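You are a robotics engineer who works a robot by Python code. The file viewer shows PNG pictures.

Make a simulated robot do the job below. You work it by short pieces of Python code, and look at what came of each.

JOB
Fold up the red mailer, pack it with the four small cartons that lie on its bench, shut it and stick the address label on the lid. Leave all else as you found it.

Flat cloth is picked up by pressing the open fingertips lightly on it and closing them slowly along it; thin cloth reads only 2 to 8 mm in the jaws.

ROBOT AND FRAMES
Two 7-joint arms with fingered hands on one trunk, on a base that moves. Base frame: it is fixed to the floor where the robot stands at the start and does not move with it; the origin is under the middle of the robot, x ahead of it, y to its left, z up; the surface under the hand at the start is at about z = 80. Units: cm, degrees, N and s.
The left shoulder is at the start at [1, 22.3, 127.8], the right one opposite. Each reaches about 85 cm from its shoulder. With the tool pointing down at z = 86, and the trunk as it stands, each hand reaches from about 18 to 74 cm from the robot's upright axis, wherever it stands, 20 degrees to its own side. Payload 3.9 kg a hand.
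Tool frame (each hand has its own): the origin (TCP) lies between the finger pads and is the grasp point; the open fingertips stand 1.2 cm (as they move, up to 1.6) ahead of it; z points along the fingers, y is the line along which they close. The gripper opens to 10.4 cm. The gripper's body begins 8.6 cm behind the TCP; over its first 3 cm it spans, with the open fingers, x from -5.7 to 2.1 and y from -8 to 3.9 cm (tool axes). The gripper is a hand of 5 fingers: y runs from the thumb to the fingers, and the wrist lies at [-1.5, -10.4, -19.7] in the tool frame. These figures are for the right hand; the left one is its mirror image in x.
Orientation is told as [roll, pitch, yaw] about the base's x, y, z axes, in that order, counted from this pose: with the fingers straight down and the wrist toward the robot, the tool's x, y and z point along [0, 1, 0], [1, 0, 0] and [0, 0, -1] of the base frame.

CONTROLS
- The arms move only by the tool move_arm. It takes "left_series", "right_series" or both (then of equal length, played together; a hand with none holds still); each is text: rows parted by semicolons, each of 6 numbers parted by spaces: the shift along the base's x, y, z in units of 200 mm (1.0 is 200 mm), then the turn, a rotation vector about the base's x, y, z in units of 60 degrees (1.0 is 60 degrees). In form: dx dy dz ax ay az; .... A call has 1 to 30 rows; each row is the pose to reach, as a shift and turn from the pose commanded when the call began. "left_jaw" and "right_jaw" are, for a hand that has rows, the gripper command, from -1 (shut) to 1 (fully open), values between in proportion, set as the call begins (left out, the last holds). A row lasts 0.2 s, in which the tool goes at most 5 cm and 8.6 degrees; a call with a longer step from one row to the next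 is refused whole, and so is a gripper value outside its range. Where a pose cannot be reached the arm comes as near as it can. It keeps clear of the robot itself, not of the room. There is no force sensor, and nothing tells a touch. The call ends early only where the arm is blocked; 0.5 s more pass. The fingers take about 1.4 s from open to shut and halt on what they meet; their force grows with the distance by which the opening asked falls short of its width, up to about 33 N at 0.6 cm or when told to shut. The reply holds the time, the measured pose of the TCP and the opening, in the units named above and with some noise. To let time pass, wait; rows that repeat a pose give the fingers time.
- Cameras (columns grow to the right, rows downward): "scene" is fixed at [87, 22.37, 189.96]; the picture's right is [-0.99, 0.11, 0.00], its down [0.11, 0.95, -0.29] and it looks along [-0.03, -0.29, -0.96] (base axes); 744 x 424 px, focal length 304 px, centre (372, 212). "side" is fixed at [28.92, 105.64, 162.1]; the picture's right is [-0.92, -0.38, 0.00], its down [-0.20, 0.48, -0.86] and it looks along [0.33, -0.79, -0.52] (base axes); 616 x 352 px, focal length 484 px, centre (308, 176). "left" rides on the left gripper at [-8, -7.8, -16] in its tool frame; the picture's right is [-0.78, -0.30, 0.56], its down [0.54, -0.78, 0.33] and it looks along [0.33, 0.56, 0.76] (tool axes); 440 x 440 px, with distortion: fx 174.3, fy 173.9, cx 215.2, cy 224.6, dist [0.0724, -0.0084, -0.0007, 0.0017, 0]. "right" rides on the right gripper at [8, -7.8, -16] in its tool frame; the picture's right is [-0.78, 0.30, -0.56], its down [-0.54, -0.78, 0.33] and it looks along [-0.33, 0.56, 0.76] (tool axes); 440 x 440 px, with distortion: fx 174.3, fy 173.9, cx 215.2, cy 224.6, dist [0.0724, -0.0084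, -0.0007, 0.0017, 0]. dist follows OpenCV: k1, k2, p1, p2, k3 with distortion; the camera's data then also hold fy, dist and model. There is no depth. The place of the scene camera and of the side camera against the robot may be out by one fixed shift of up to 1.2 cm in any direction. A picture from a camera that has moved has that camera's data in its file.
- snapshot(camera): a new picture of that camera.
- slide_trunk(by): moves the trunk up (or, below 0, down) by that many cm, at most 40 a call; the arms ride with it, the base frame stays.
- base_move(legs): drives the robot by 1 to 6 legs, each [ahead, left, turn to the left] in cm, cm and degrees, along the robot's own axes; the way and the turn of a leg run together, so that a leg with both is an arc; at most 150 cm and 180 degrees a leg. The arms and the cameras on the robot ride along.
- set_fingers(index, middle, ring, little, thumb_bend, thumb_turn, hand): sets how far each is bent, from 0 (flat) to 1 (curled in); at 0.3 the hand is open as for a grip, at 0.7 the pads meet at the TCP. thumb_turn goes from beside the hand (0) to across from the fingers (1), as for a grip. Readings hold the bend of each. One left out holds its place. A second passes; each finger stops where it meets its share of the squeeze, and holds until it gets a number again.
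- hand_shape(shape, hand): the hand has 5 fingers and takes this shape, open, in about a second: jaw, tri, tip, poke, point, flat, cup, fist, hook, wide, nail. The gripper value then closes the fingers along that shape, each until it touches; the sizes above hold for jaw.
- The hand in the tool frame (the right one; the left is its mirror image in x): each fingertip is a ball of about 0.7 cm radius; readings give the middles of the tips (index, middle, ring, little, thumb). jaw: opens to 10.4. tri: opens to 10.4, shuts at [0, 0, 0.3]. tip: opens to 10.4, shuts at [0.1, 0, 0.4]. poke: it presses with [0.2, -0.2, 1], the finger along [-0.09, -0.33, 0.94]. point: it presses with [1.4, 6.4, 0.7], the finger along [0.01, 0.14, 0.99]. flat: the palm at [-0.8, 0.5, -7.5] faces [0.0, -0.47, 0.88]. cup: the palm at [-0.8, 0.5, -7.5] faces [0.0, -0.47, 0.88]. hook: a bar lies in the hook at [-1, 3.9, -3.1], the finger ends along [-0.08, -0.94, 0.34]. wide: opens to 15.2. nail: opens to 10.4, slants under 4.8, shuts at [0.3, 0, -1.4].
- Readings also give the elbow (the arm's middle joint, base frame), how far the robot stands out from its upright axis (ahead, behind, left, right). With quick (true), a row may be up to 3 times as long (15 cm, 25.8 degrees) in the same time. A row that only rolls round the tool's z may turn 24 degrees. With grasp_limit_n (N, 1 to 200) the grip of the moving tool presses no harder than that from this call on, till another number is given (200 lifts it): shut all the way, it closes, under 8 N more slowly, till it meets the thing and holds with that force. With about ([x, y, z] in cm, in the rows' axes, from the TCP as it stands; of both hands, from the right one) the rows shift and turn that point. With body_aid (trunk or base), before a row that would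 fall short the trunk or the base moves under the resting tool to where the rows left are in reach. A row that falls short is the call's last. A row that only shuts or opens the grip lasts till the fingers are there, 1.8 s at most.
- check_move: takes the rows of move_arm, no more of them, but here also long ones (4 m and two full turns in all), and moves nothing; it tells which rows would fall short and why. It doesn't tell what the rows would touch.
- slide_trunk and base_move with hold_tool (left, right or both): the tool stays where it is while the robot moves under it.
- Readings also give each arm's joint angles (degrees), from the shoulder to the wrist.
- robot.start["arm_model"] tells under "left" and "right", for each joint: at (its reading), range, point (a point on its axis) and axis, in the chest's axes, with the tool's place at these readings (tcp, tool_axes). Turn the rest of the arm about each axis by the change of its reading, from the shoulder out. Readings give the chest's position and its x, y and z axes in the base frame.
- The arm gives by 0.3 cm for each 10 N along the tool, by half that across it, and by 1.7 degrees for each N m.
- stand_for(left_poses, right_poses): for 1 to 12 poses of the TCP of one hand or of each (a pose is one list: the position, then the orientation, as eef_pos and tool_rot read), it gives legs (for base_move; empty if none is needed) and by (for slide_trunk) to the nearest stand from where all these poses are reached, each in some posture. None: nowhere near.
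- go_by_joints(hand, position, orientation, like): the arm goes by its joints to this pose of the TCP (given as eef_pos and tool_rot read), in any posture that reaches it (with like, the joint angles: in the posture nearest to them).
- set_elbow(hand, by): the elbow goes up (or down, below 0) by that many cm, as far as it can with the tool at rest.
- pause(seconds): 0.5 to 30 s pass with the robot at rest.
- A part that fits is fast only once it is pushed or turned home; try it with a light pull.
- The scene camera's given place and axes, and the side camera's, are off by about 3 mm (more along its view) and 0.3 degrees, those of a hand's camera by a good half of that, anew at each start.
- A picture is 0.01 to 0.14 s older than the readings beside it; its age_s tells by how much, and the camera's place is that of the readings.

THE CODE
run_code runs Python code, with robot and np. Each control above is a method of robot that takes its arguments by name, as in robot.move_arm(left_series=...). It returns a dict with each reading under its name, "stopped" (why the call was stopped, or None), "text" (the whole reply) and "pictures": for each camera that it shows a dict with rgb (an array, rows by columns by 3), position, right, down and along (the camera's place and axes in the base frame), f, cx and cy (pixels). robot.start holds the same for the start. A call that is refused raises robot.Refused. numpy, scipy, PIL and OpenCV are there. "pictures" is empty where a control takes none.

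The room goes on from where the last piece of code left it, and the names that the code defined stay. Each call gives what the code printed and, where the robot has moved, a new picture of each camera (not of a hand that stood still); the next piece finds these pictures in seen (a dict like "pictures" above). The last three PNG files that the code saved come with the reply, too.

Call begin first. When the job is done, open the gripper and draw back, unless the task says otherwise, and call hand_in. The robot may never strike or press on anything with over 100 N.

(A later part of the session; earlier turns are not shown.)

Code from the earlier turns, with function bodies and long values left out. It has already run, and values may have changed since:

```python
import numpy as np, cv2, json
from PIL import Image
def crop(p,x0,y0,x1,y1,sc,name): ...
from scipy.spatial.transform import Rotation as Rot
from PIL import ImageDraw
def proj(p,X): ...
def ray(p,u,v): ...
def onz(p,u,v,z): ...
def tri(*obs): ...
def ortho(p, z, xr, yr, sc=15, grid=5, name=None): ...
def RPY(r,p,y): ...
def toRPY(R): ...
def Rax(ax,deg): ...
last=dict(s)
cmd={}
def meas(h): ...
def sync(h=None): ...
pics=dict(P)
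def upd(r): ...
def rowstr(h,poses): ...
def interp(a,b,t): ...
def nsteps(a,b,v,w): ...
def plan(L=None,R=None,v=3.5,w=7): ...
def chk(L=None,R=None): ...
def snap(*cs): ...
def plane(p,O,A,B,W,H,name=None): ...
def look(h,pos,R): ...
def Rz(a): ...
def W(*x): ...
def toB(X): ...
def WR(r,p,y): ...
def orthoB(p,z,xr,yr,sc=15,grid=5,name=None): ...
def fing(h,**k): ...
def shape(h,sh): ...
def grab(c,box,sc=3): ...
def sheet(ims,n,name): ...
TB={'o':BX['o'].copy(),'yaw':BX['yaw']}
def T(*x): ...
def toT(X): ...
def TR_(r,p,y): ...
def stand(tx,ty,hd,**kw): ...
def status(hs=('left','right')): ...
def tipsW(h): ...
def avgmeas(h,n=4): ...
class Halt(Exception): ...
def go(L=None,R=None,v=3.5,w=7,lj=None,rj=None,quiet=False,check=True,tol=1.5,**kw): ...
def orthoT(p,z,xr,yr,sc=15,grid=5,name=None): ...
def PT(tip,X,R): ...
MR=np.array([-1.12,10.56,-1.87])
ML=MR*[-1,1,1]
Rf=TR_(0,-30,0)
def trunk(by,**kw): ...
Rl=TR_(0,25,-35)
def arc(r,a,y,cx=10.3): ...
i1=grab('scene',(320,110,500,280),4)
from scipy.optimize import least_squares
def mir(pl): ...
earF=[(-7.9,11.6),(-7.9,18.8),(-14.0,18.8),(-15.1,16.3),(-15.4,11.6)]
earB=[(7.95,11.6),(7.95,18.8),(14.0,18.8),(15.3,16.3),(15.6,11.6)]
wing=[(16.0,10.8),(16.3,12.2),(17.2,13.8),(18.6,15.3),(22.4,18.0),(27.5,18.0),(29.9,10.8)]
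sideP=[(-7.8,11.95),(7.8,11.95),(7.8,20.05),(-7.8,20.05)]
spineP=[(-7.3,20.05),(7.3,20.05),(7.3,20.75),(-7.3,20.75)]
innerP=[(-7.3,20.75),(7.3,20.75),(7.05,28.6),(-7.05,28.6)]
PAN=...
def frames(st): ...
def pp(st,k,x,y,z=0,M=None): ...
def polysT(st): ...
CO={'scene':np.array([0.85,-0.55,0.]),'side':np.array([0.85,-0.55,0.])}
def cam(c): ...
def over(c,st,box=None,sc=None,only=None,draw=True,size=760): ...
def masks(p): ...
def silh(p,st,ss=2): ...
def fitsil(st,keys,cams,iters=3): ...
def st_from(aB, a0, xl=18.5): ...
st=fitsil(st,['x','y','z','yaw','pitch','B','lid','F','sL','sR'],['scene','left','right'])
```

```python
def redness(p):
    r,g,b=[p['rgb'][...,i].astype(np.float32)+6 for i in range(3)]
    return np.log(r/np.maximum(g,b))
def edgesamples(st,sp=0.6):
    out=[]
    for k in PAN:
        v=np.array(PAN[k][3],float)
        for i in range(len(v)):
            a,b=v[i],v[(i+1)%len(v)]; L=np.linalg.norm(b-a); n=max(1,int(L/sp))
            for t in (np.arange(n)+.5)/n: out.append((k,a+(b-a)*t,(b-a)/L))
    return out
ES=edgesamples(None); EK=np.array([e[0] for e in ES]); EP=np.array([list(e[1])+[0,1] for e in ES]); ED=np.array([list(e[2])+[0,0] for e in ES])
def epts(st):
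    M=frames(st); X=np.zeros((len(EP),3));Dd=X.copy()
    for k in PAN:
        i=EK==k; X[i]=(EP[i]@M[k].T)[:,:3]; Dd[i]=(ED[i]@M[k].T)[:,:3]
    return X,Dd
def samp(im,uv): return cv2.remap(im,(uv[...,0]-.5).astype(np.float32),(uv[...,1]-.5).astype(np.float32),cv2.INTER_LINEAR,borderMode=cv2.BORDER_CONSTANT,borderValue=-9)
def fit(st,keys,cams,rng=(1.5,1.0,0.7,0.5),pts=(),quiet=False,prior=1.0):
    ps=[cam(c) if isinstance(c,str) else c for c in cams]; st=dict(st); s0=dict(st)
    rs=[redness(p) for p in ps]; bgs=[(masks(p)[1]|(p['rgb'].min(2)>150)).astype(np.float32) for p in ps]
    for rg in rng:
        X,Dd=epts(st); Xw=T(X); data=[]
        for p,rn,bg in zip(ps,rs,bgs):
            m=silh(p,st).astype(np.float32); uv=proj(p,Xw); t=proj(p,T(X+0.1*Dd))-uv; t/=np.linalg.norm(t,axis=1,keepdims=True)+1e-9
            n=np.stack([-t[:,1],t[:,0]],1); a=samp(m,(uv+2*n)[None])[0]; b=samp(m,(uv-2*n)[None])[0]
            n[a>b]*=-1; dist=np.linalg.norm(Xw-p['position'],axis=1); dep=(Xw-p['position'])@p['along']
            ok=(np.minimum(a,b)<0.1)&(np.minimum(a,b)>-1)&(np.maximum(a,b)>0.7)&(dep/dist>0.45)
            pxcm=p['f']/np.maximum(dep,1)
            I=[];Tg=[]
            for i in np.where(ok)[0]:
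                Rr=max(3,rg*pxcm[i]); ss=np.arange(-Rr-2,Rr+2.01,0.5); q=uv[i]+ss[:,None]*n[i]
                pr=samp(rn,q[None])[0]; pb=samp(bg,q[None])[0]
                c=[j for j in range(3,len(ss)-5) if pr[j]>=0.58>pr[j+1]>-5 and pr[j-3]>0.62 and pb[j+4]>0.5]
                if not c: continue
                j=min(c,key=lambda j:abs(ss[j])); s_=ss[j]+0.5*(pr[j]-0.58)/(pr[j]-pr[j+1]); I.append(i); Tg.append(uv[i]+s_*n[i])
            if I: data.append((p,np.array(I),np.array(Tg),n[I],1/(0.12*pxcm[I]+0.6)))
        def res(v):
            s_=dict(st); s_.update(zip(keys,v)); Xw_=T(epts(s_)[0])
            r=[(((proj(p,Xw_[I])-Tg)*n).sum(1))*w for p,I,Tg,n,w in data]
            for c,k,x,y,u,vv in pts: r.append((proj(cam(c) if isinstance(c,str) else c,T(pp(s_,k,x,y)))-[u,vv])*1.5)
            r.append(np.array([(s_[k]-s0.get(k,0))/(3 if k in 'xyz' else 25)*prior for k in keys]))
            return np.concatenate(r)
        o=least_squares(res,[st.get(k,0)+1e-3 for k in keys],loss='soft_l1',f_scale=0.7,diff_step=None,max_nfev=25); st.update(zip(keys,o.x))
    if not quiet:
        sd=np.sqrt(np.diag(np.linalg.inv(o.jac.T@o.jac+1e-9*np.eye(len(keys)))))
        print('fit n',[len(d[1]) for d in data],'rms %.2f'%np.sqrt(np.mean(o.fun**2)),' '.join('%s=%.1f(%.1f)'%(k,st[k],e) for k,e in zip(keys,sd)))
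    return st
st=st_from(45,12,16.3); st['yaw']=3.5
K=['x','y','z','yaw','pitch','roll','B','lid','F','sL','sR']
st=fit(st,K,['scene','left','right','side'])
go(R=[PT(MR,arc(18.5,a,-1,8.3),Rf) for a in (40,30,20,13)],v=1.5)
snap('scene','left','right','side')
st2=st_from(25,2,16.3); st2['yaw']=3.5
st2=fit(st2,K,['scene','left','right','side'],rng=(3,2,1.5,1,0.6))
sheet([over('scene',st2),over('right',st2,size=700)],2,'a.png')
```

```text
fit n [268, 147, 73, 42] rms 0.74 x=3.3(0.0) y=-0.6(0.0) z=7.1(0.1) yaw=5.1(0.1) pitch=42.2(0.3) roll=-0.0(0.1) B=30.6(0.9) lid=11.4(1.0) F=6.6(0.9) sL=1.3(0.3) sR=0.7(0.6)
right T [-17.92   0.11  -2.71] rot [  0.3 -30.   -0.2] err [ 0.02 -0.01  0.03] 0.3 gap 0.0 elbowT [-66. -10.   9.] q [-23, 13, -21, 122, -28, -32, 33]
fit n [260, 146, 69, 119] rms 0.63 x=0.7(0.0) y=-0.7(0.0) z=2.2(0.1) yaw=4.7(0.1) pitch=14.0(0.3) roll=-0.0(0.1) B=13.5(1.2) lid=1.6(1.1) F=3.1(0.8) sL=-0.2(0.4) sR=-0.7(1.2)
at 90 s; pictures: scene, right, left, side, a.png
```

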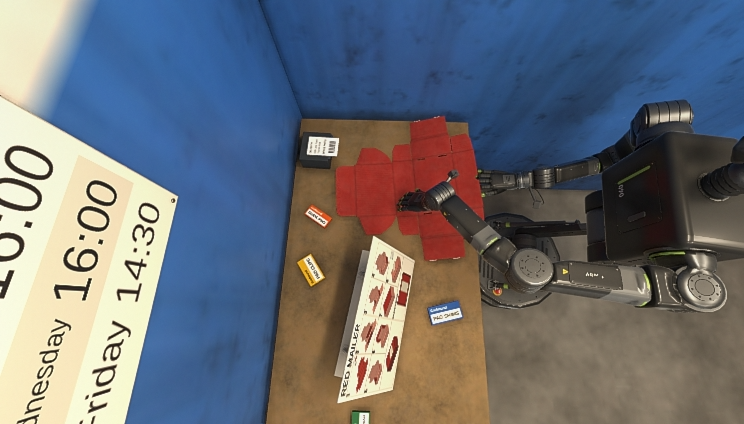

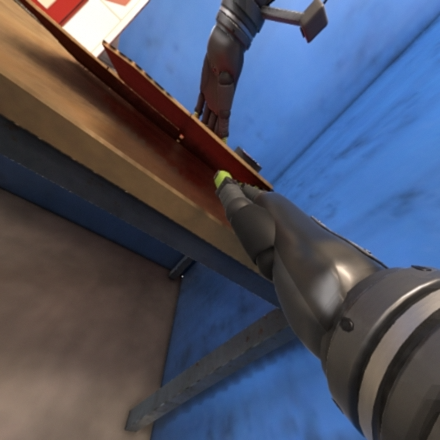

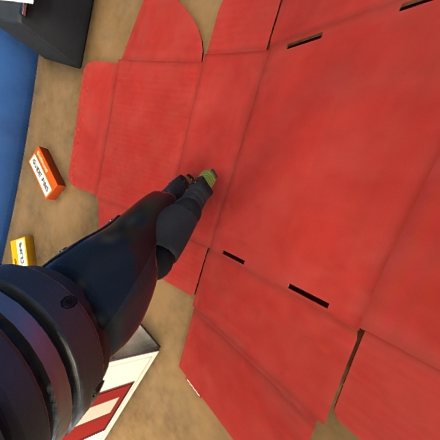

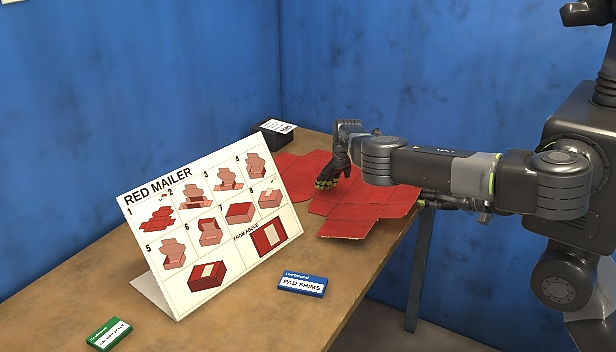

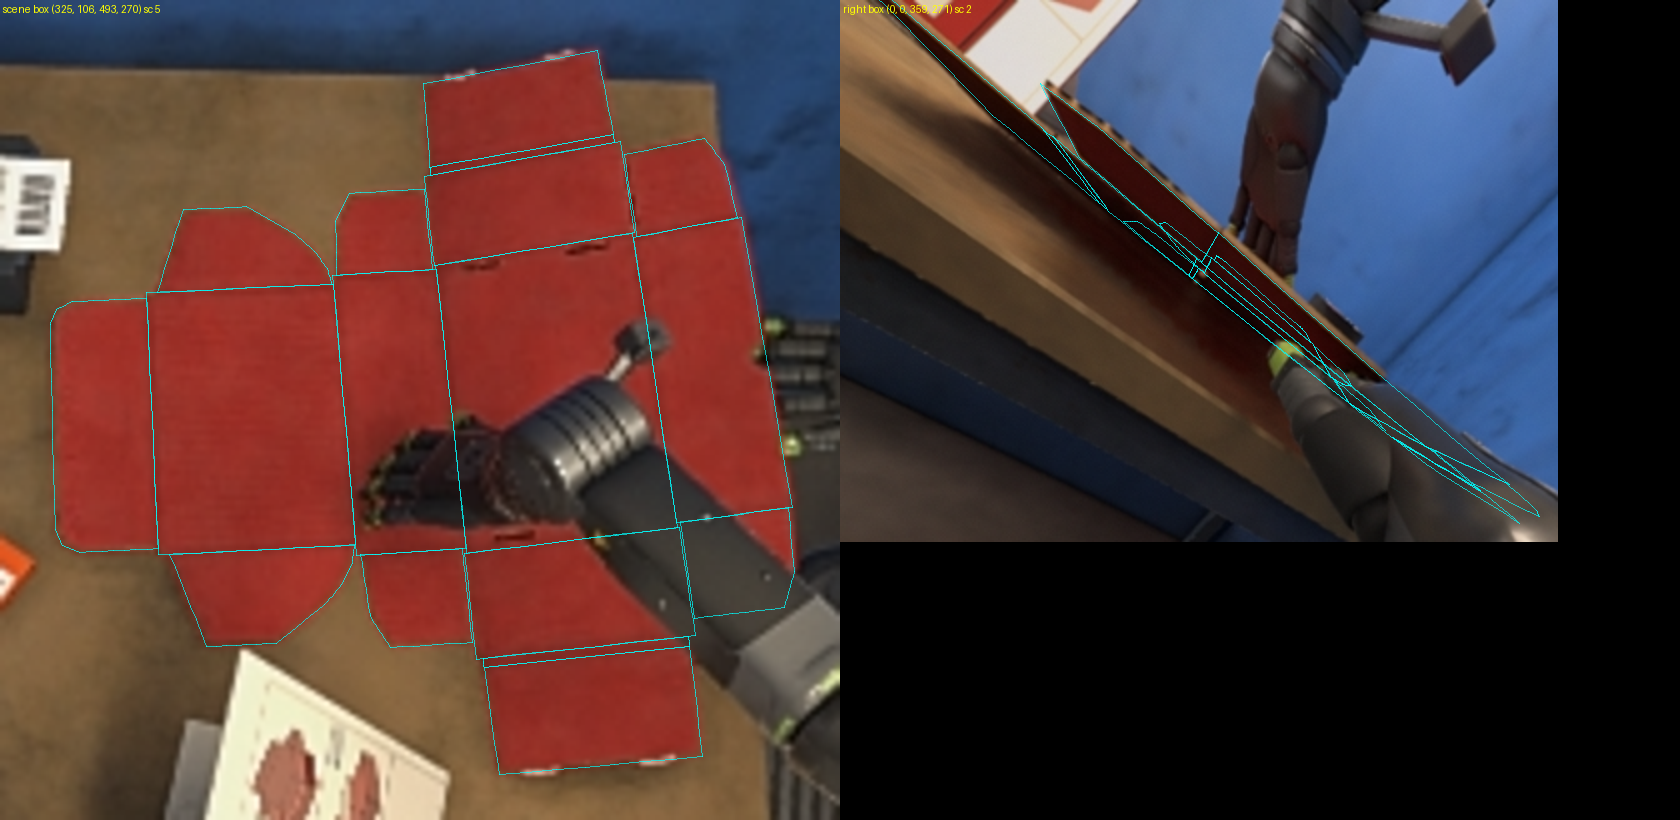

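```python
def shifted(h,d): return (cmd[h][0]+Rz(TB['yaw'])@np.array(d,float),cmd[h][1])
def B_(st,x,y,z):  # box-local (level) point to world
    return T(np.array([st['x'],st['y'],0])+Rz(st['yaw'])@np.array([x,y,z],float))
def BR(st,r,p,y): return Rz(st['yaw'])@TR_(r,p,y)
go(L=shifted('left',[-8,0.8,0]),R=shifted('right',[-8,0.8,0]),v=0.8)
go(L=shifted('left',[0,0,4]),v=1.5)
snap('scene','left','right','side')
st=dict(st2); st['x']-=8; st['y']+=0.8
st=fit(st,K,['scene','left','right','side'],rng=(3,2,1.5,1,0.6))
print('crease',pp(st,'B',7.65,0),'lid crease',pp(st,'B',15.9,0))
sheet([over('scene',st),over('right',st,size=700)],2,'a.png')
```

```text
left T [-3.54 11.61  3.49] rot [  0.   24.  -34.8] err [-0.01 -0.22  0.32] 1.0 gap 9.63 elbowT [-15.  40.  34.] q [84, 14, -103, 76, 77, -64, 40]
right T [-26.05   0.96  -2.67] rot [  0.3 -30.   -0.2] err [-0.12  0.04  0.07] 0.3 gap 0.0 elbowT [-74.  -7.  14.] q [-41, 10, -18, 128, -37, -22, 35]
left T [-3.68 11.7   7.18] rot [ -0.   24.9 -34.9] err [-0.15 -0.13  0.01] 0.1 gap 9.63 elbowT [-15.  41.  36.] q [87, 15, -100, 79, 80, -68, 40]
fit n [250, 162, 78, 127] rms 0.66 x=-5.2(0.0) y=0.0(0.0) z=1.8(0.1) yaw=4.8(0.1) pitch=12.5(0.3) roll=-0.0(0.1) B=14.5(0.9) lid=-2.4(0.9) F=3.7(0.8) sL=0.8(0.4) sR=1.0(1.1)
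crease [2.28 0.65 0.14] lid crease [10.5   1.35  0.42]
at 94 s; pictures: scene, right, left, side, a.png
```

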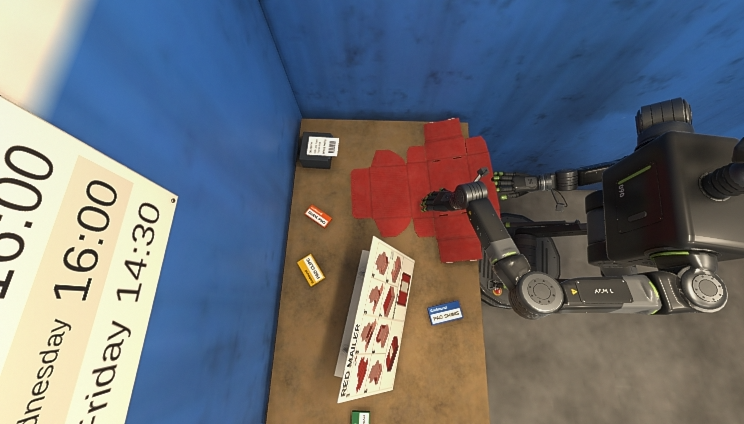

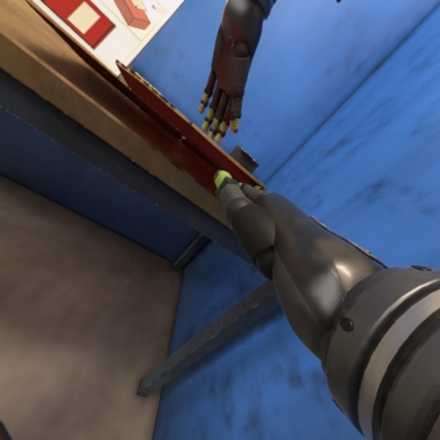

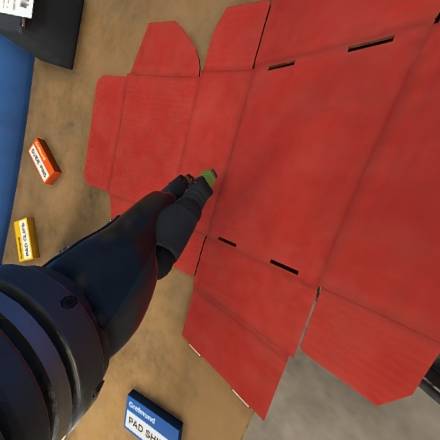

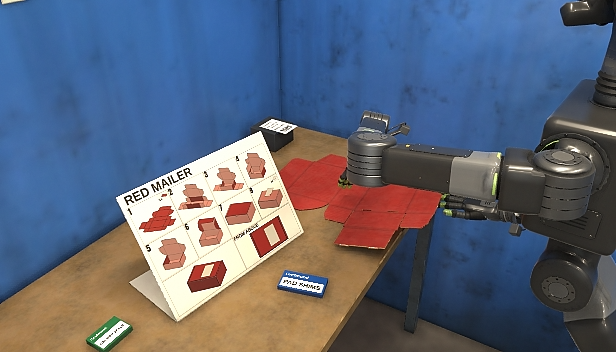

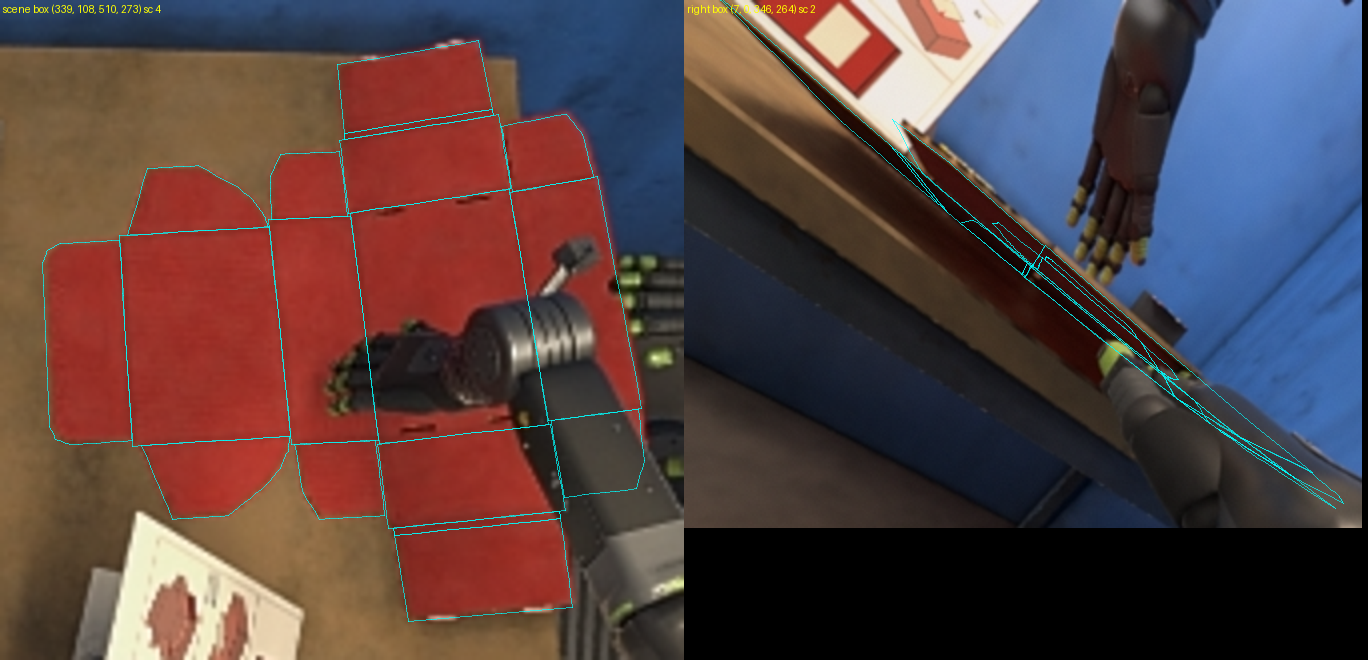

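```python
Rl=TR_(0,40,-12)
go(L=[PT(ML,T(5.3,2,4.5),Rl)])
go(L=[PT(ML,T(5.3,2,0.55),Rl)],v=1); print(toT(tipsW('left')))
go(R=[PT(MR,arc(18.5,a,y,2.4),Rf) for a,y in ((13,0),(20,0.7),(30,1),(40,1),(50,1))],v=1.5)
snap('scene','left','right','side')
st=st_from(50,3,10.5); st['yaw']=4.8
st=fit(st,K,['scene','left','right','side'],rng=(2,1.5,1,0.6))
print(toT(tipsW('left')))
sheet([over('scene',st),over('right',st,size=700)],2,'a.png')
```

```text
left T [-4.27  2.8  10.04] rot [ -0.1  40.1 -12.2] err [-0.25 -0.04  0.18] 0.2 gap 9.63 elbowT [-17.  28.  35.] q [86, -8, -95, 43, 91, -85, 47]
left T [-4.06  2.61  6.04] rot [ -0.1  39.3 -12.2] err [-0.04 -0.22  0.13] 0.7 gap 9.63 elbowT [-17.  27.  33.] q [82, -10, -96, 39, 89, -82, 45]
[[ 4.53 -0.45  1.91]
 [ 5.24  1.78  0.84]
 [ 5.5   3.94  1.76]
 [ 5.05  6.28  4.01]
 [ 2.31 -2.93  6.  ]]
right T [-17.67   2.12   7.32] rot [  0.3 -29.9  -0.2] err [0.03 0.   0.05] 0.3 gap 0.0 elbowT [-62. -11.   8.] q [-16, 13, -28, 138, -24, -54, 27]
fit n [265, 117, 95, 144] rms 0.71 x=-2.0(0.0) y=0.3(0.0) z=6.3(0.0) yaw=4.0(0.1) pitch=51.5(0.3) roll=0.2(0.1) B=51.1(0.6) lid=-0.0(0.7) F=4.1(1.0) sL=0.7(0.3) sR=0.2(0.6)
[[ 4.89 -0.29  2.17]
 [ 5.92  1.69  1.08]
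 [ 5.85  4.1   2.03]
 [ 5.35  6.44  4.27]
 [ 2.62 -2.77  6.23]]
at 99 s; pictures: scene, right, left, side, a.png
```

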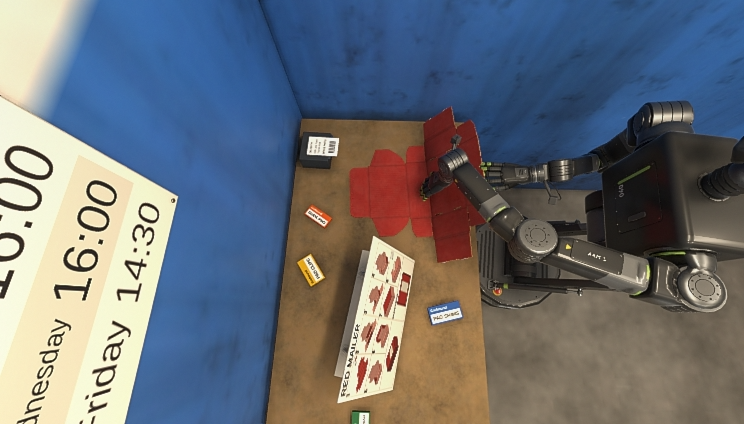

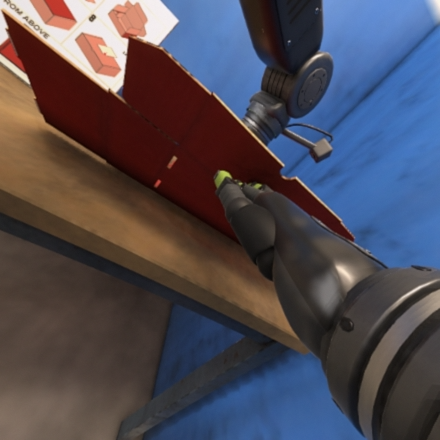

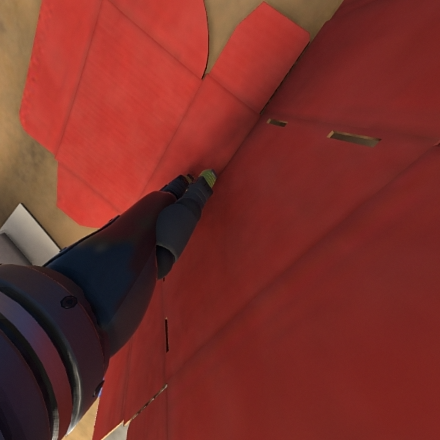

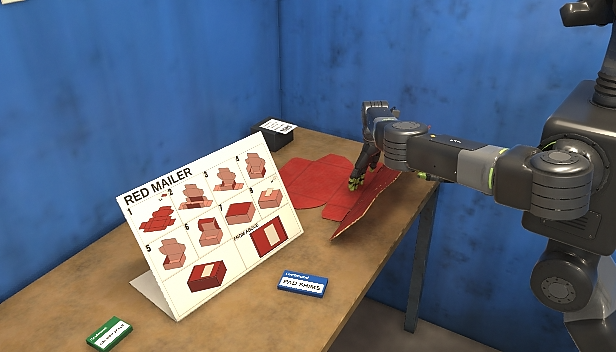

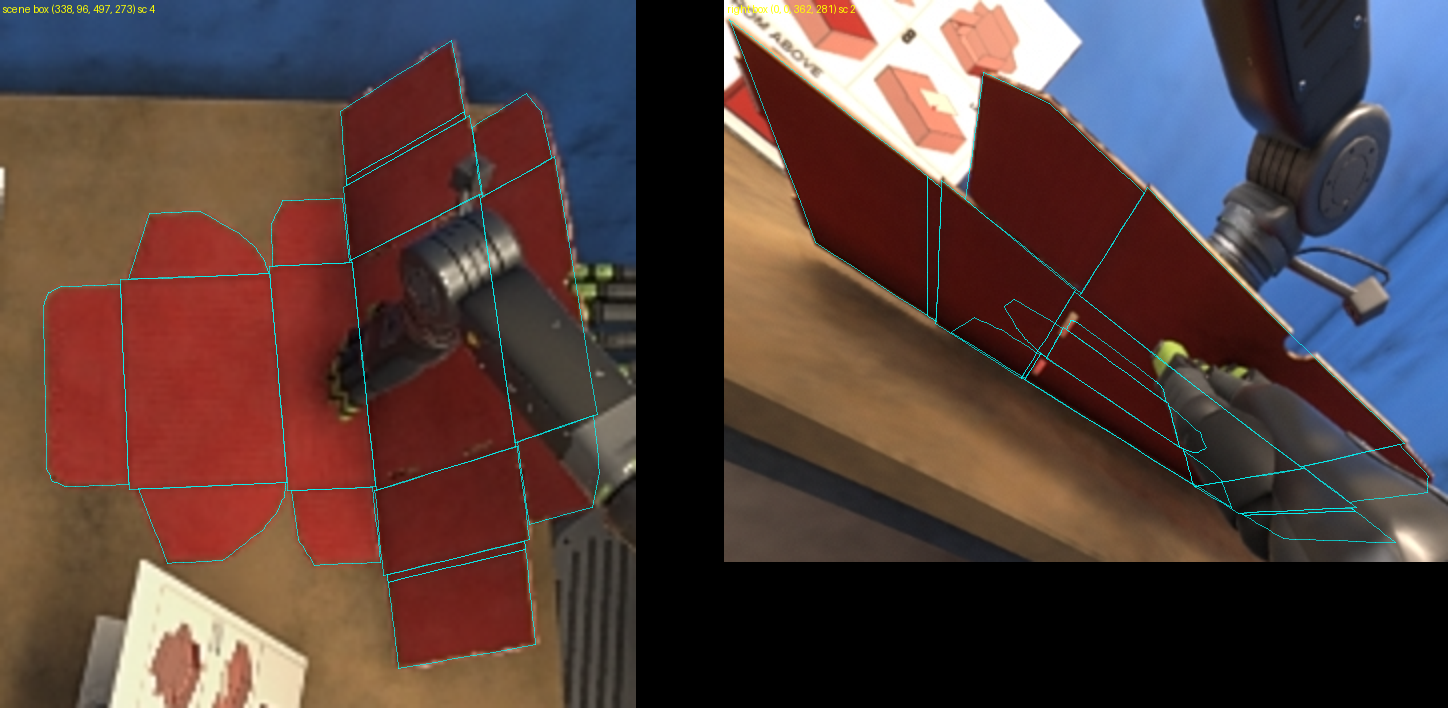

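```python
go(R=[PT(MR,arc(18.5,a,1,2.8),Rf) for a in (56,61,66)],v=1.2)
snap('scene','left','right','side')
st=st_from(66,1,11); st['yaw']=4
st=fit(st,K,['scene','left','right','side'],rng=(2,1.5,1,0.6))
go(R=[PT(MR,arc(18.5,a,1,2.8),Rf) for a in (56,46,36,26,18)],v=2)
snap('scene','left','right','side')
st=st_from(40,1,11); st['yaw']=4
st=fit(st,K,['scene','left','right','side'],rng=(4,3,2,1.5,1,0.6))
sheet([over('scene',st),over('right',st,size=700)],2,'a.png')
```

```text
right T [-13.04   2.05  10.05] rot [  0.4 -29.8  -0.3] err [-0.1  -0.07  0.05] 0.4 gap 0.0 elbowT [-55. -11.   6.] q [-4, 12, -28, 135, -18, -63, 25]
fit n [268, 115, 60, 174] rms 0.62 x=-0.0(0.0) y=0.5(0.0) z=7.4(0.0) yaw=3.6(0.2) pitch=68.7(0.3) roll=-0.1(0.2) B=68.5(0.6) lid=-0.2(0.6) F=4.0(1.1) sL=-0.2(0.3) sR=0.7(0.4)
right T [-22.98   2.2   -1.13] rot [  0.5 -29.9  -0.3] err [0.02 0.08 0.05] 0.4 gap 0.0 elbowT [-70. -10.  12.] q [-32, 14, -25, 129, -39, -32, 40]
fit n [247, 111, 67, 143] rms 0.68 x=-3.9(0.0) y=0.3(0.0) z=4.0(0.1) yaw=3.5(0.1) pitch=31.2(0.4) roll=-0.0(0.1) B=34.1(0.9) lid=-1.3(0.9) F=-2.3(1.4) sL=0.3(0.4) sR=1.0(0.9)
at 103 s; pictures: scene, right, side, a.png
```

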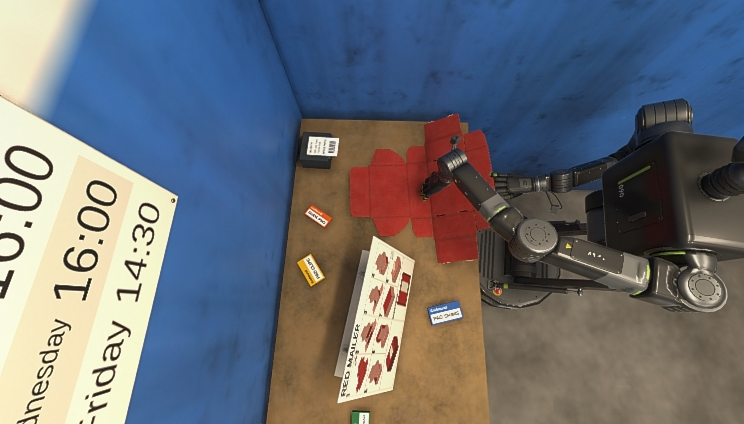

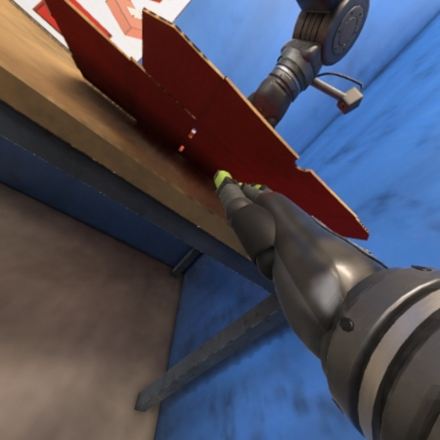

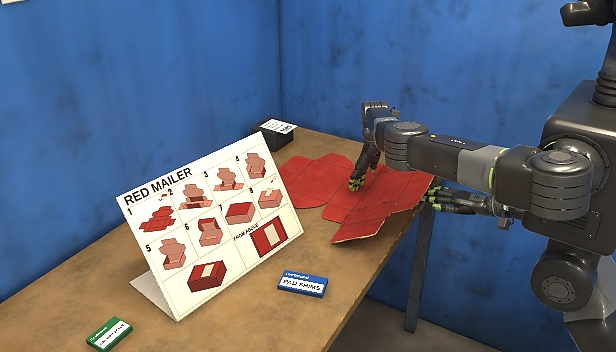

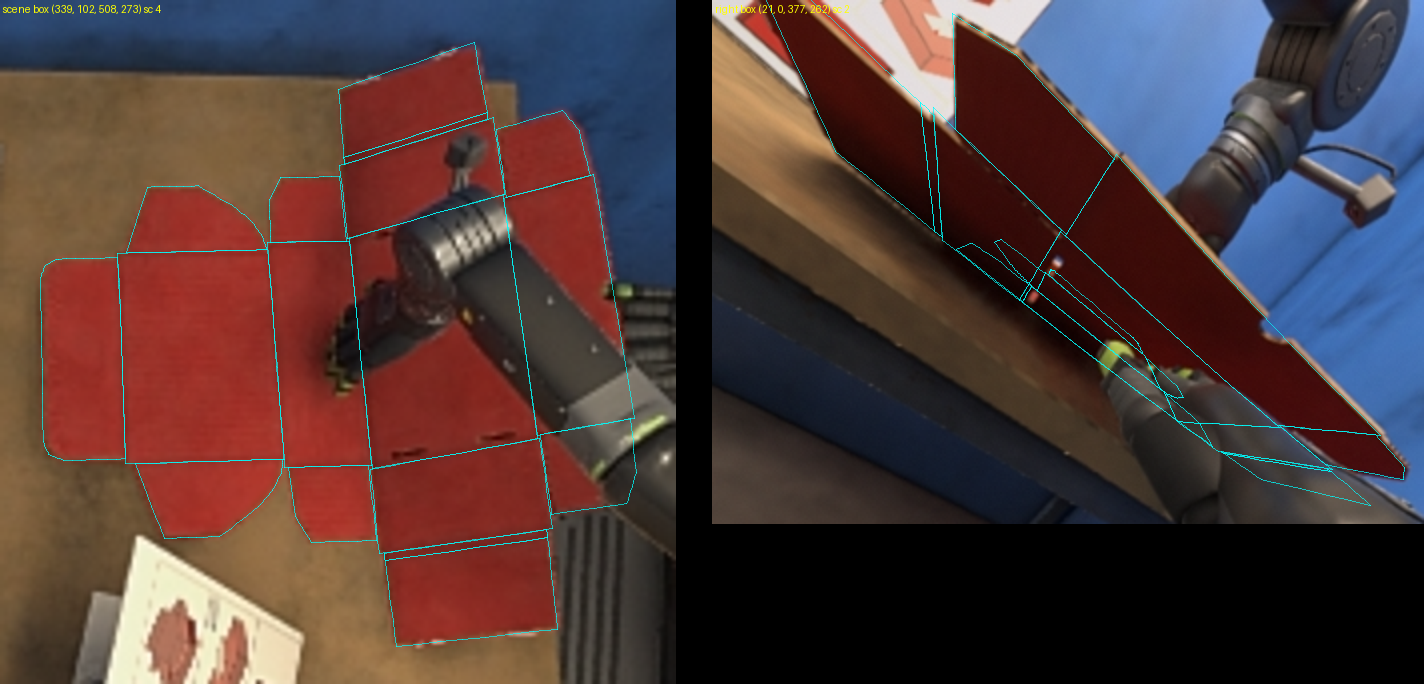

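```python
go(L=shifted('left',[-5,0,-0.1]),R=shifted('right',[-5,0,0]),v=0.8)
snap('scene','left','right','side')
st['x']-=4.3; st=fit(st,K,['scene','left','right','side'],rng=(3,2,1.5,1,0.6))
print(toT(tipsW('left'))[1],'crease',pp(st,'B',7.65,0))
go(L=shifted('left',[0,0,3.5]),v=1.2)
trunk(5,hold_tool='both')
stand(-46,16,-7.6,hold_tool='both'); status()
snap('scene','left','right','side')
st=fit(st,K,['scene','left','right','side'],rng=(3,2,1.5,1,0.6)); print('crease',pp(st,'B',7.65,0))
sheet([over('scene',st),over('right',st,size=700)],2,'a.png')
```

```text
left T [-8.83  2.82  6.01] rot [ -0.1  38.8 -12.1] err [ 0.19 -0.02  0.2 ] 1.2 gap 9.63 elbowT [-16.  31.  32.] q [80, -3, -93, 59, 82, -83, 59]
right T [-28.04   1.94  -1.19] rot [  0.4 -29.9  -0.3] err [-0.04 -0.18 -0.01] 0.4 gap 0.0 elbowT [-75.  -8.  15.] q [-44, 12, -22, 132, -47, -25, 44]
fit n [247, 87, 59, 163] rms 0.66 x=-6.1(0.0) y=0.2(0.0) z=3.5(0.1) yaw=5.0(0.1) pitch=28.0(0.4) roll=-0.2(0.1) B=31.9(0.9) lid=-3.4(0.8) F=3.2(1.1) sL=1.6(0.4) sR=0.3(1.0)
[0.61 1.88 0.86] crease [ 0.66  0.78 -0.14]
left T [-9.23  2.72  9.37] rot [ -0.2  39.8 -12.2] err [-0.21 -0.11  0.06] 0.3 gap 9.63 elbowT [-16.  31.  34.] q [82, -2, -90, 61, 84, -87, 59]
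trunk None [6.5, 6.15, 123.93] [-35.4, 3.7] [[0.9629, -0.2699, -0.0064], [0.2699, 0.9629, 0.0004], [0.0061, -0.0022, 1.0]]
left T [-9.17  2.73  9.32] rot [  0.   40.  -12.2] err [-0.14 -0.1   0.01] 0.2 gap 9.63 elbowT [-17.  30.  36.] q [77, -5, -93, 55, 83, -82, 56]
right T [-28.03   2.04  -1.19] rot [  0.4 -29.9  -0.3] err [-0.02 -0.08 -0.01] 0.4 gap 0.0 elbowT [-75.  -6.  19.] q [-43, 7, -18, 121, -52, -16, 48]
stop None robot at T [-48.84  16.3 ] -8.100000000000001 out [51.4, 33.3, 27.8, 28.8]
left T [-9.29  2.84  9.51] rot [ -0.1  39.9 -12.3] err [0. 0. 0.] 0.0 gap 9.63 elbowT [-13.  32.  36.] q [77, -1, -93, 66, 81, -83, 64]
right T [-28.1    2.07  -1.11] rot [  0.4 -29.9  -0.3] err [0. 0. 0.] 0.0 gap 0.0 elbowT [-75.  -3.  22.] q [-51, 2, -14, 122, -57, -8, 49]
fit n [236, 122, 58, 176] rms 0.68 x=-6.5(0.0) y=0.2(0.0) z=3.4(0.1) yaw=5.2(0.1) pitch=28.2(0.4) roll=-0.1(0.1) B=32.1(0.9) lid=-3.8(0.8) F=4.4(1.1) sL=1.7(0.4) sR=1.6(0.8)
crease [ 0.2   0.77 -0.19]
at 109 s; pictures: scene, right, left, side, a.png
```

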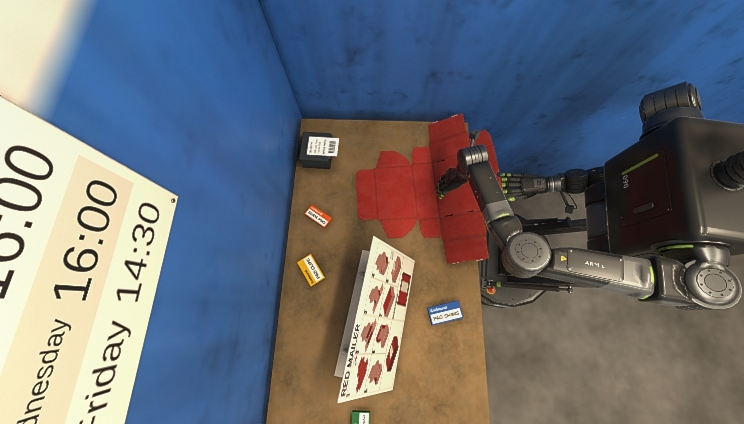

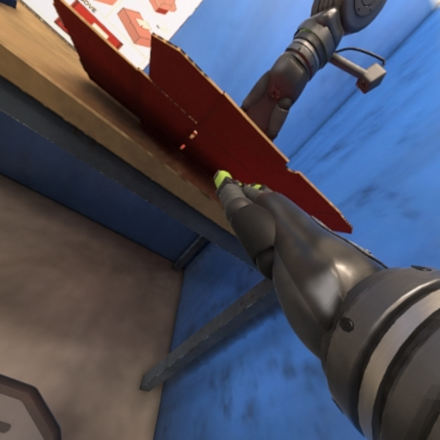

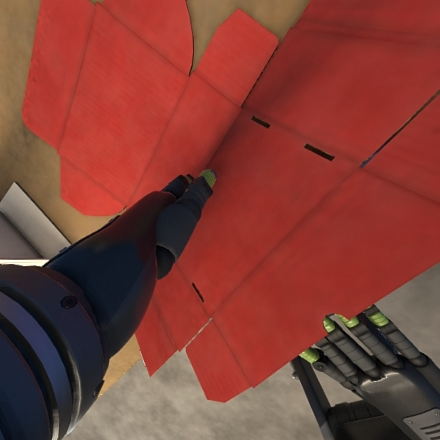

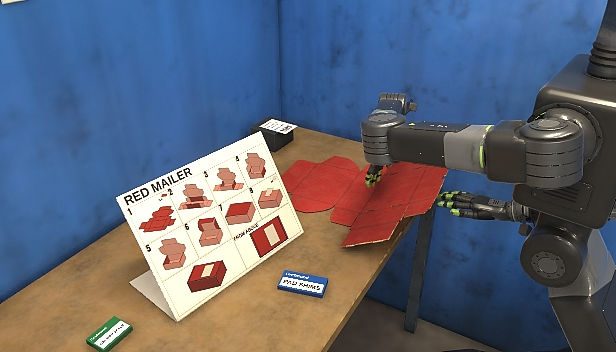

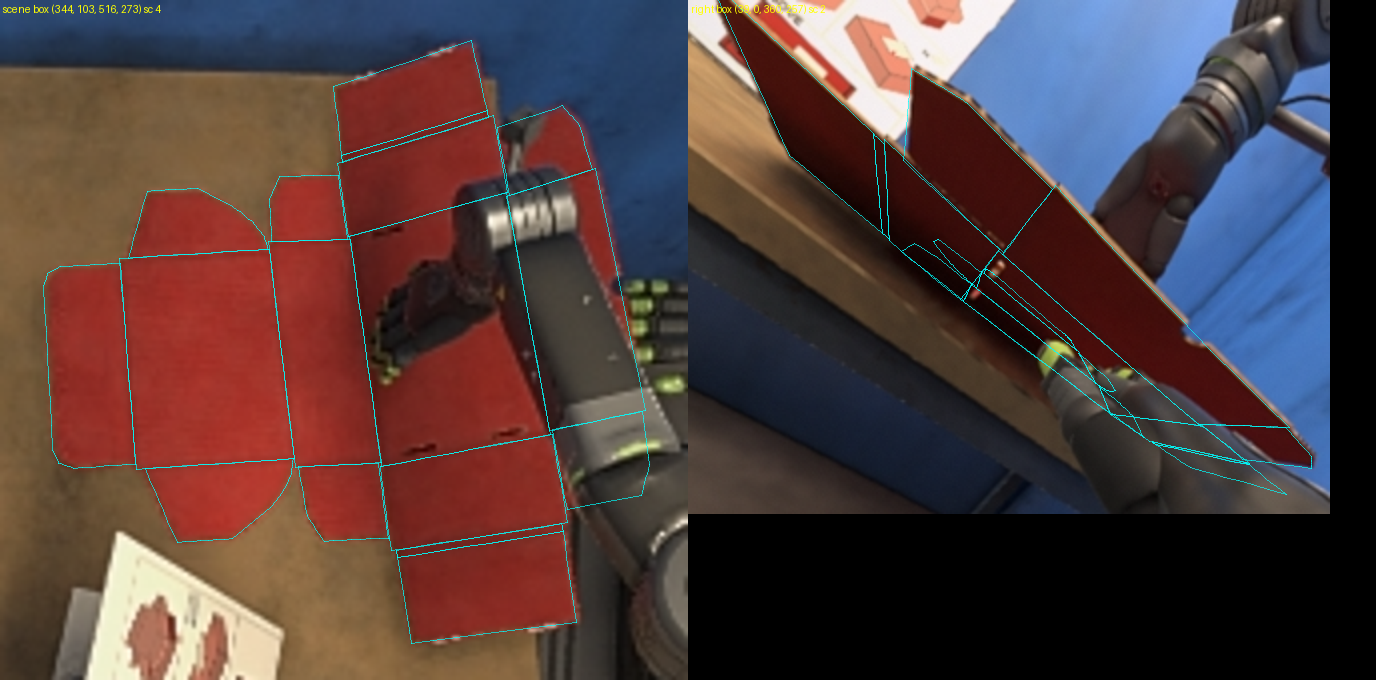

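```python
go(R=shifted('right',[0,0,-1.5]),quiet=True)
stand(-45,11.5,-8); print([l for l in last['text'].split('\n') if not l.startswith(('left_','right_'))]); status()
Rl=TR_(0,62,2)
r=chk(L=PT(ML,T(4.0,5,4.5),Rl))
```

```text
stop None robot at T [-44.6   12.28] -8.100000000000001 out [51.5, 33.3, 27.8, 28.0]
['time: 111.2', 'trunk travel left (down, up): [-35.2, 3.9]', 'robot x, y, heading: [15.83, -0.48, -15.9]', 'stands out: [51.5, 33.3, 27.8, 28.0]', 'chest position: [12.73, -0.19, 124.01]', 'chest axes: [[0.9629, -0.2699, -0.0068], [0.27, 0.9629, 0.0007], [0.0063, -0.0025, 1.0]]']
left T [-5.24 -2.02  9.48] rot [ -0.1  39.9 -12.2] err [0. 0. 0.] 0.0 gap 9.63 elbowT [-10.  27.  36.] q [77, -1, -93, 66, 81, -83, 64]
right T [-24.23  -2.55  -2.59] rot [  0.4 -29.9  -0.3] err [0. 0. 0.] 0.0 gap 0.0 elbowT [-71.  -6.  22.] q [-51, -1, -12, 119, -58, -4, 49]
every row is in reach
left fingertips at the last pose, as now bent (base frame): [[62.8, -16.6, 85.6], [62.9, -14.4, 84.4], [63.2, -12.1, 85.4], [63.5, -9.9, 87.8], [62.6, -19.5, 90.0]]
at 111 s; pictures: scene, right, left, side
```

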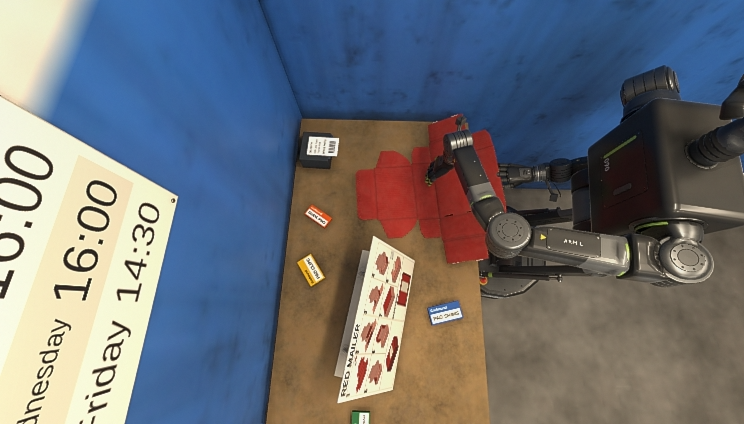

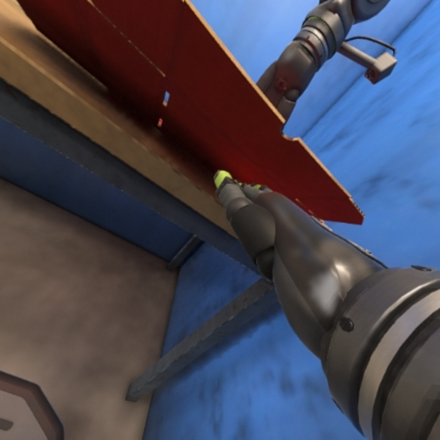

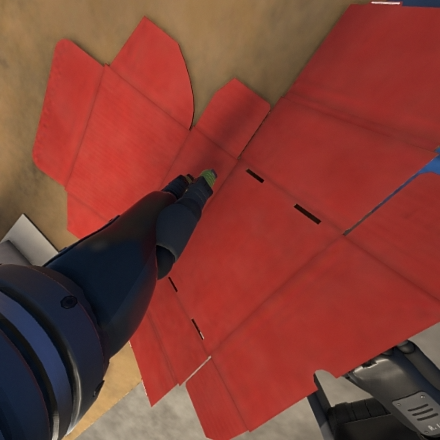

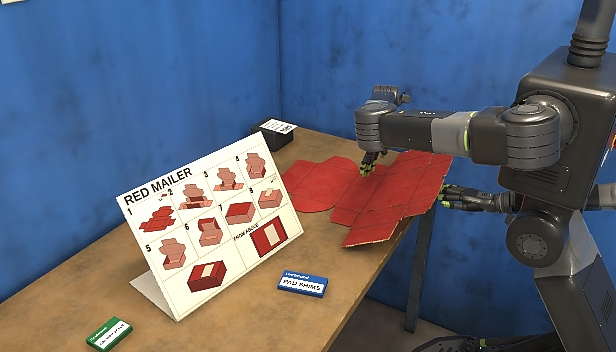

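```python
go(L=[PT(ML,T(4.0,4,4.5),Rl)]); go(L=[PT(ML,T(4.0,4,0.6),Rl)],v=1); print(toT(tipsW('left'))[1])
def arcB(r,a,y,c=(0.3,0.77),yaw=5.2): return T(np.array([c[0],c[1],0.1])+Rz(yaw)@np.array([-r*np.cos(np.radians(a)),y,r*np.sin(np.radians(a))]))
Rf2=TR_(0,-35,5)
go(R=[PT(MR,arcB(18,a,2.5),Rf2) for a in (18,28,40,50,60,70,80)],v=1.6)
snap('scene','left','right','side')
st=st_from(82,0,8.5); st['yaw']=5
st=fit(st,K,['scene','left','right','side'],rng=(3,2,1.5,1,0.6)); print('crease',pp(st,'B',7.65,0),toT(tipsW('left'))[1])
sheet([over('scene',st),over('side',st,size=700)],2,'a.png')
```

```text
left T [-2.7   2.64 12.94] rot [-0.2 62.   2.1] err [-0.14 -0.01 -0.01] 0.3 gap 9.63 elbowT [-10.  28.  36.] q [75, 0, -85, 46, 96, -97, 56]
left T [-2.37  2.66  9.22] rot [ 0.  61.1  2.4] err [0.19 0.01 0.17] 1.0 gap 9.63 elbowT [-10.  27.  34.] q [72, -2, -86, 41, 94, -94, 52]
[4.05 4.06 0.96]
16 rows; right hand would fall short: row 1, 2, 3, 4, 5, 6, 7, 8, 9, 10, 11, 12, 13, 14, 15, 16 (row 1: the arm would meet the robot's body; short by 1.3 cm and 2.0 degrees; another posture of the arm reaches the last pose; with body_aid the robot looks for a place from which the rows are in reach)
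right fingertips at the last pose, as now bent (base frame): [[54.7, -13.1, 97.3], [55.7, -15.4, 97.9], [54.7, -17.5, 97.8], [52.1, -19.6, 97.7], [50.3, -10.0, 97.3]]
Traceback (most recent call last):
  File "code25", line 5, in <module>
    go(R=[PT(MR,arcB(18,a,2.5),Rf2) for a in (18,28,40,50,60,70,80)],v=1.6)
    ~~^^^^^^^^^^^^^^^^^^^^^^^^^^^^^^^^^^^^^^^^^^^^^^^^^^^^^^^^^^^^^^^^^^^^^
  File "code11", line 9, in go
    print(N,'rows;',r['text']); raise Halt('not in reach')
                                ^^^^^^^^^^^^^^^^^^^^^^^^^^
Halt: not in reach
at 114 s; pictures: scene, left, side
```

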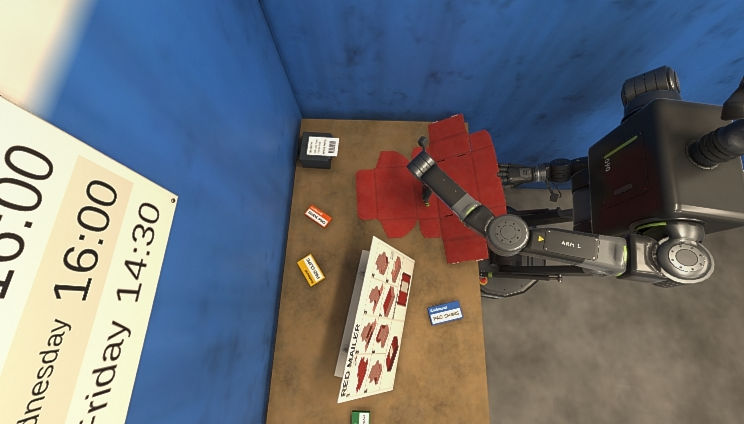

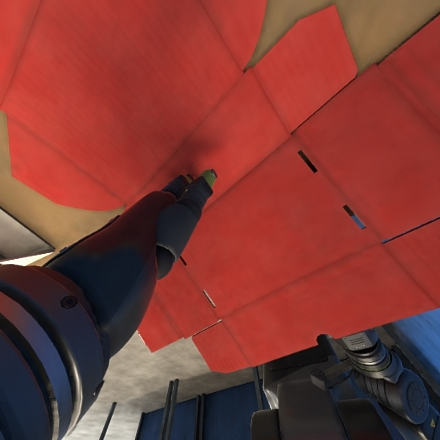

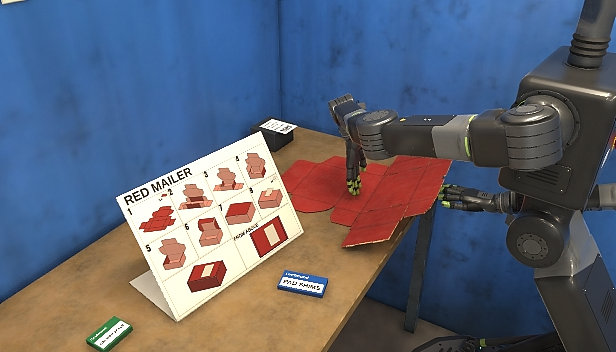

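```python
Rf2=TR_(0,-33,25)
go(R=[PT(MR,arcB(18,14,-2),TR_(0,-31,15))]+[PT(MR,arcB(18,a,y),Rf2) for a,y in ((20,1),(28,1.5),(40,1.5),(50,1.5),(60,1.5),(70,1.5),(80,1.5))],v=1.6)
snap('scene','left','right','side')
st=st_from(82,0,8.5); st['yaw']=5
st=fit(st,K,['scene','left','right','side'],rng=(3,2,1.5,1,0.6)); print('crease',pp(st,'B',7.65,0),toT(tipsW('left'))[1])
sheet([over('scene',st),over('side',st,size=700)],2,'a.png')
```

```text
STOPPED stopped in row 10 (right hand): the arm was blocked; the commanded pose is now the measured one
['time: 116.1', "right joints allow a turn about the tool's z of: [40.0, -100.0]", 'robot x, y, heading: [15.84, -0.47, -15.9]', 'stopped in row 10 (right hand): the arm was blocked; the commanded pose is now the measured one']
right T [-22.84  -1.58   1.91] rot [  0.  -32.9  25. ] err [-12.31  -1.27  -8.6 ] 0.1 gap 0.0 elbowT [-64. -27.  22.] q [-37, 37, -28, 127, -43, -11, 55]
Traceback (most recent call last):
  File "code26", line 3, in <module>
    go(R=[PT(MR,arcB(18,14,-2),TR_(0,-31,15))]+[PT(MR,arcB(18,a,y),Rf2) for a,y in ((20,1),(28,1.5),(40,1.5),(50,1.5),(60,1.5),(70,1.5),(80,1.5))],v=1.6)
    ~~^^^^^^^^^^^^^^^^^^^^^^^^^^^^^^^^^^^^^^^^^^^^^^^^^^^^^^^^^^^^^^^^^^^^^^^^^^^^^^^^^^^^^^^^^^^^^^^^^^^^^^^^^^^^^^^^^^^^^^^^^^^^^^^^^^^^^^^^^^^^^^^^^^^
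  File "code11", line 21, in go
    raise Halt('stopped')
Halt: stopped
at 116 s; pictures: scene, right, side
```

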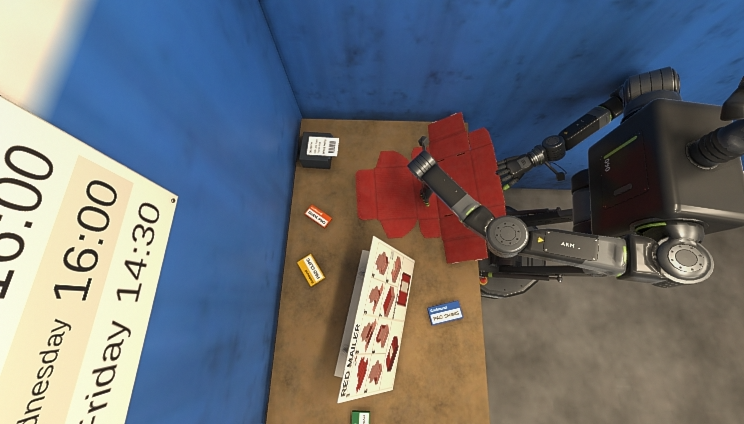

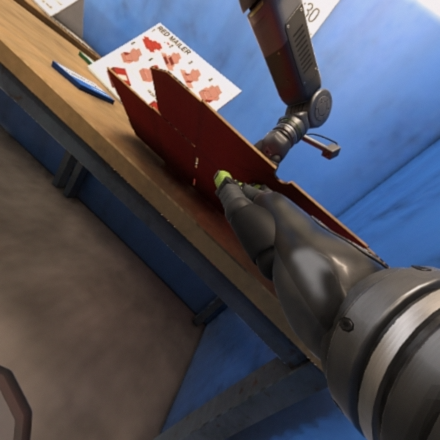

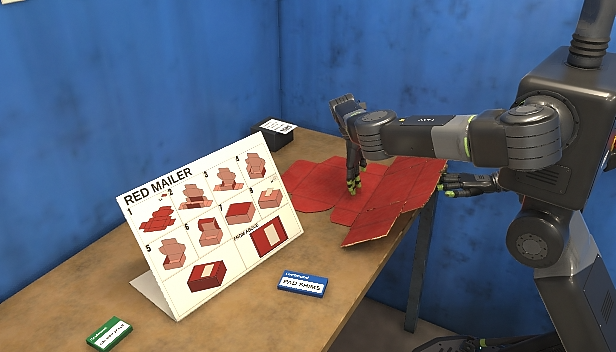

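```python
def elbow(h,by):
    r=upd(robot.set_elbow(hand=h,by=by)); print('elbow',r['stopped'],[l for l in r['text'].split('\n') if not l.startswith(('left_','right_','chest','stands','trunk','robot x','time'))]); status([h])
elbow('right',-4)
AM=robot.start['arm_model']
def fk(h,q,full=False):
    m=AM[h]; Rc=np.eye(3); t=np.zeros(3); pts=[];axs=[]
    for i in range(7):
        p=Rc@np.array(m['point'][i])+t; a=Rc@np.array(m['axis'][i]); pts.append(p); axs.append(a)
        Q=Rax(a,q[i]-m['at'][i]); Rc=Q@Rc; t=Q@(t-p)+p
    C=np.array(last['chest axes']).T; c=np.array(last['chest position'])
    P_=C@(Rc@np.array(m['tcp'])+t)+c; R_=C@Rc@np.array(m['tool_axes']).T
    return (P_,R_,np.array(pts)@C.T+c,np.array(axs)@C.T) if full else (P_,R_)
for h in ('left','right'):
    P_,R_,pts,axs=fk(h,last[h+'_joint angles'],True); print(h,toT(P_),toT(meas(h)[0]),'\n',toT(pts).round(1))
```

```text
elbow None ['right hand out of reach, approached as far as the arm can: row 1']
right T [-22.85  -1.67   1.79] rot [ -0.1 -32.9  25.1] err [-0.01 -0.08 -0.12] 0.1 gap 0.0 elbowT [-69. -13.  20.] q [-46, 10, -7, 126, 65, -23, -68]
left [-2.45  2.78  9.21] [-2.56  2.77  9.27] 
 [[-41.7  27.   43.9]
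 [-40.7  33.9  43.9]
 [-31.5  32.3  40.9]
 [-10.3  26.7  34. ]
 [ -2.9  20.5  31.7]
 [  9.7   4.7  27.9]
 [  7.4   4.6  22.9]]
right [-22.81  -1.54   1.79] [-22.85  -1.67   1.79] 
 [[-45.9  -3.4  43.9]
 [-46.8 -10.3  43.9]
 [-53.9 -11.1  37.2]
 [-69.2 -13.   20.1]
 [-60.  -12.4  16.4]
 [-39.8 -11.1  12.7]
 [-35.2  -8.9  10.8]]
at 119 s; pictures: scene, side
```

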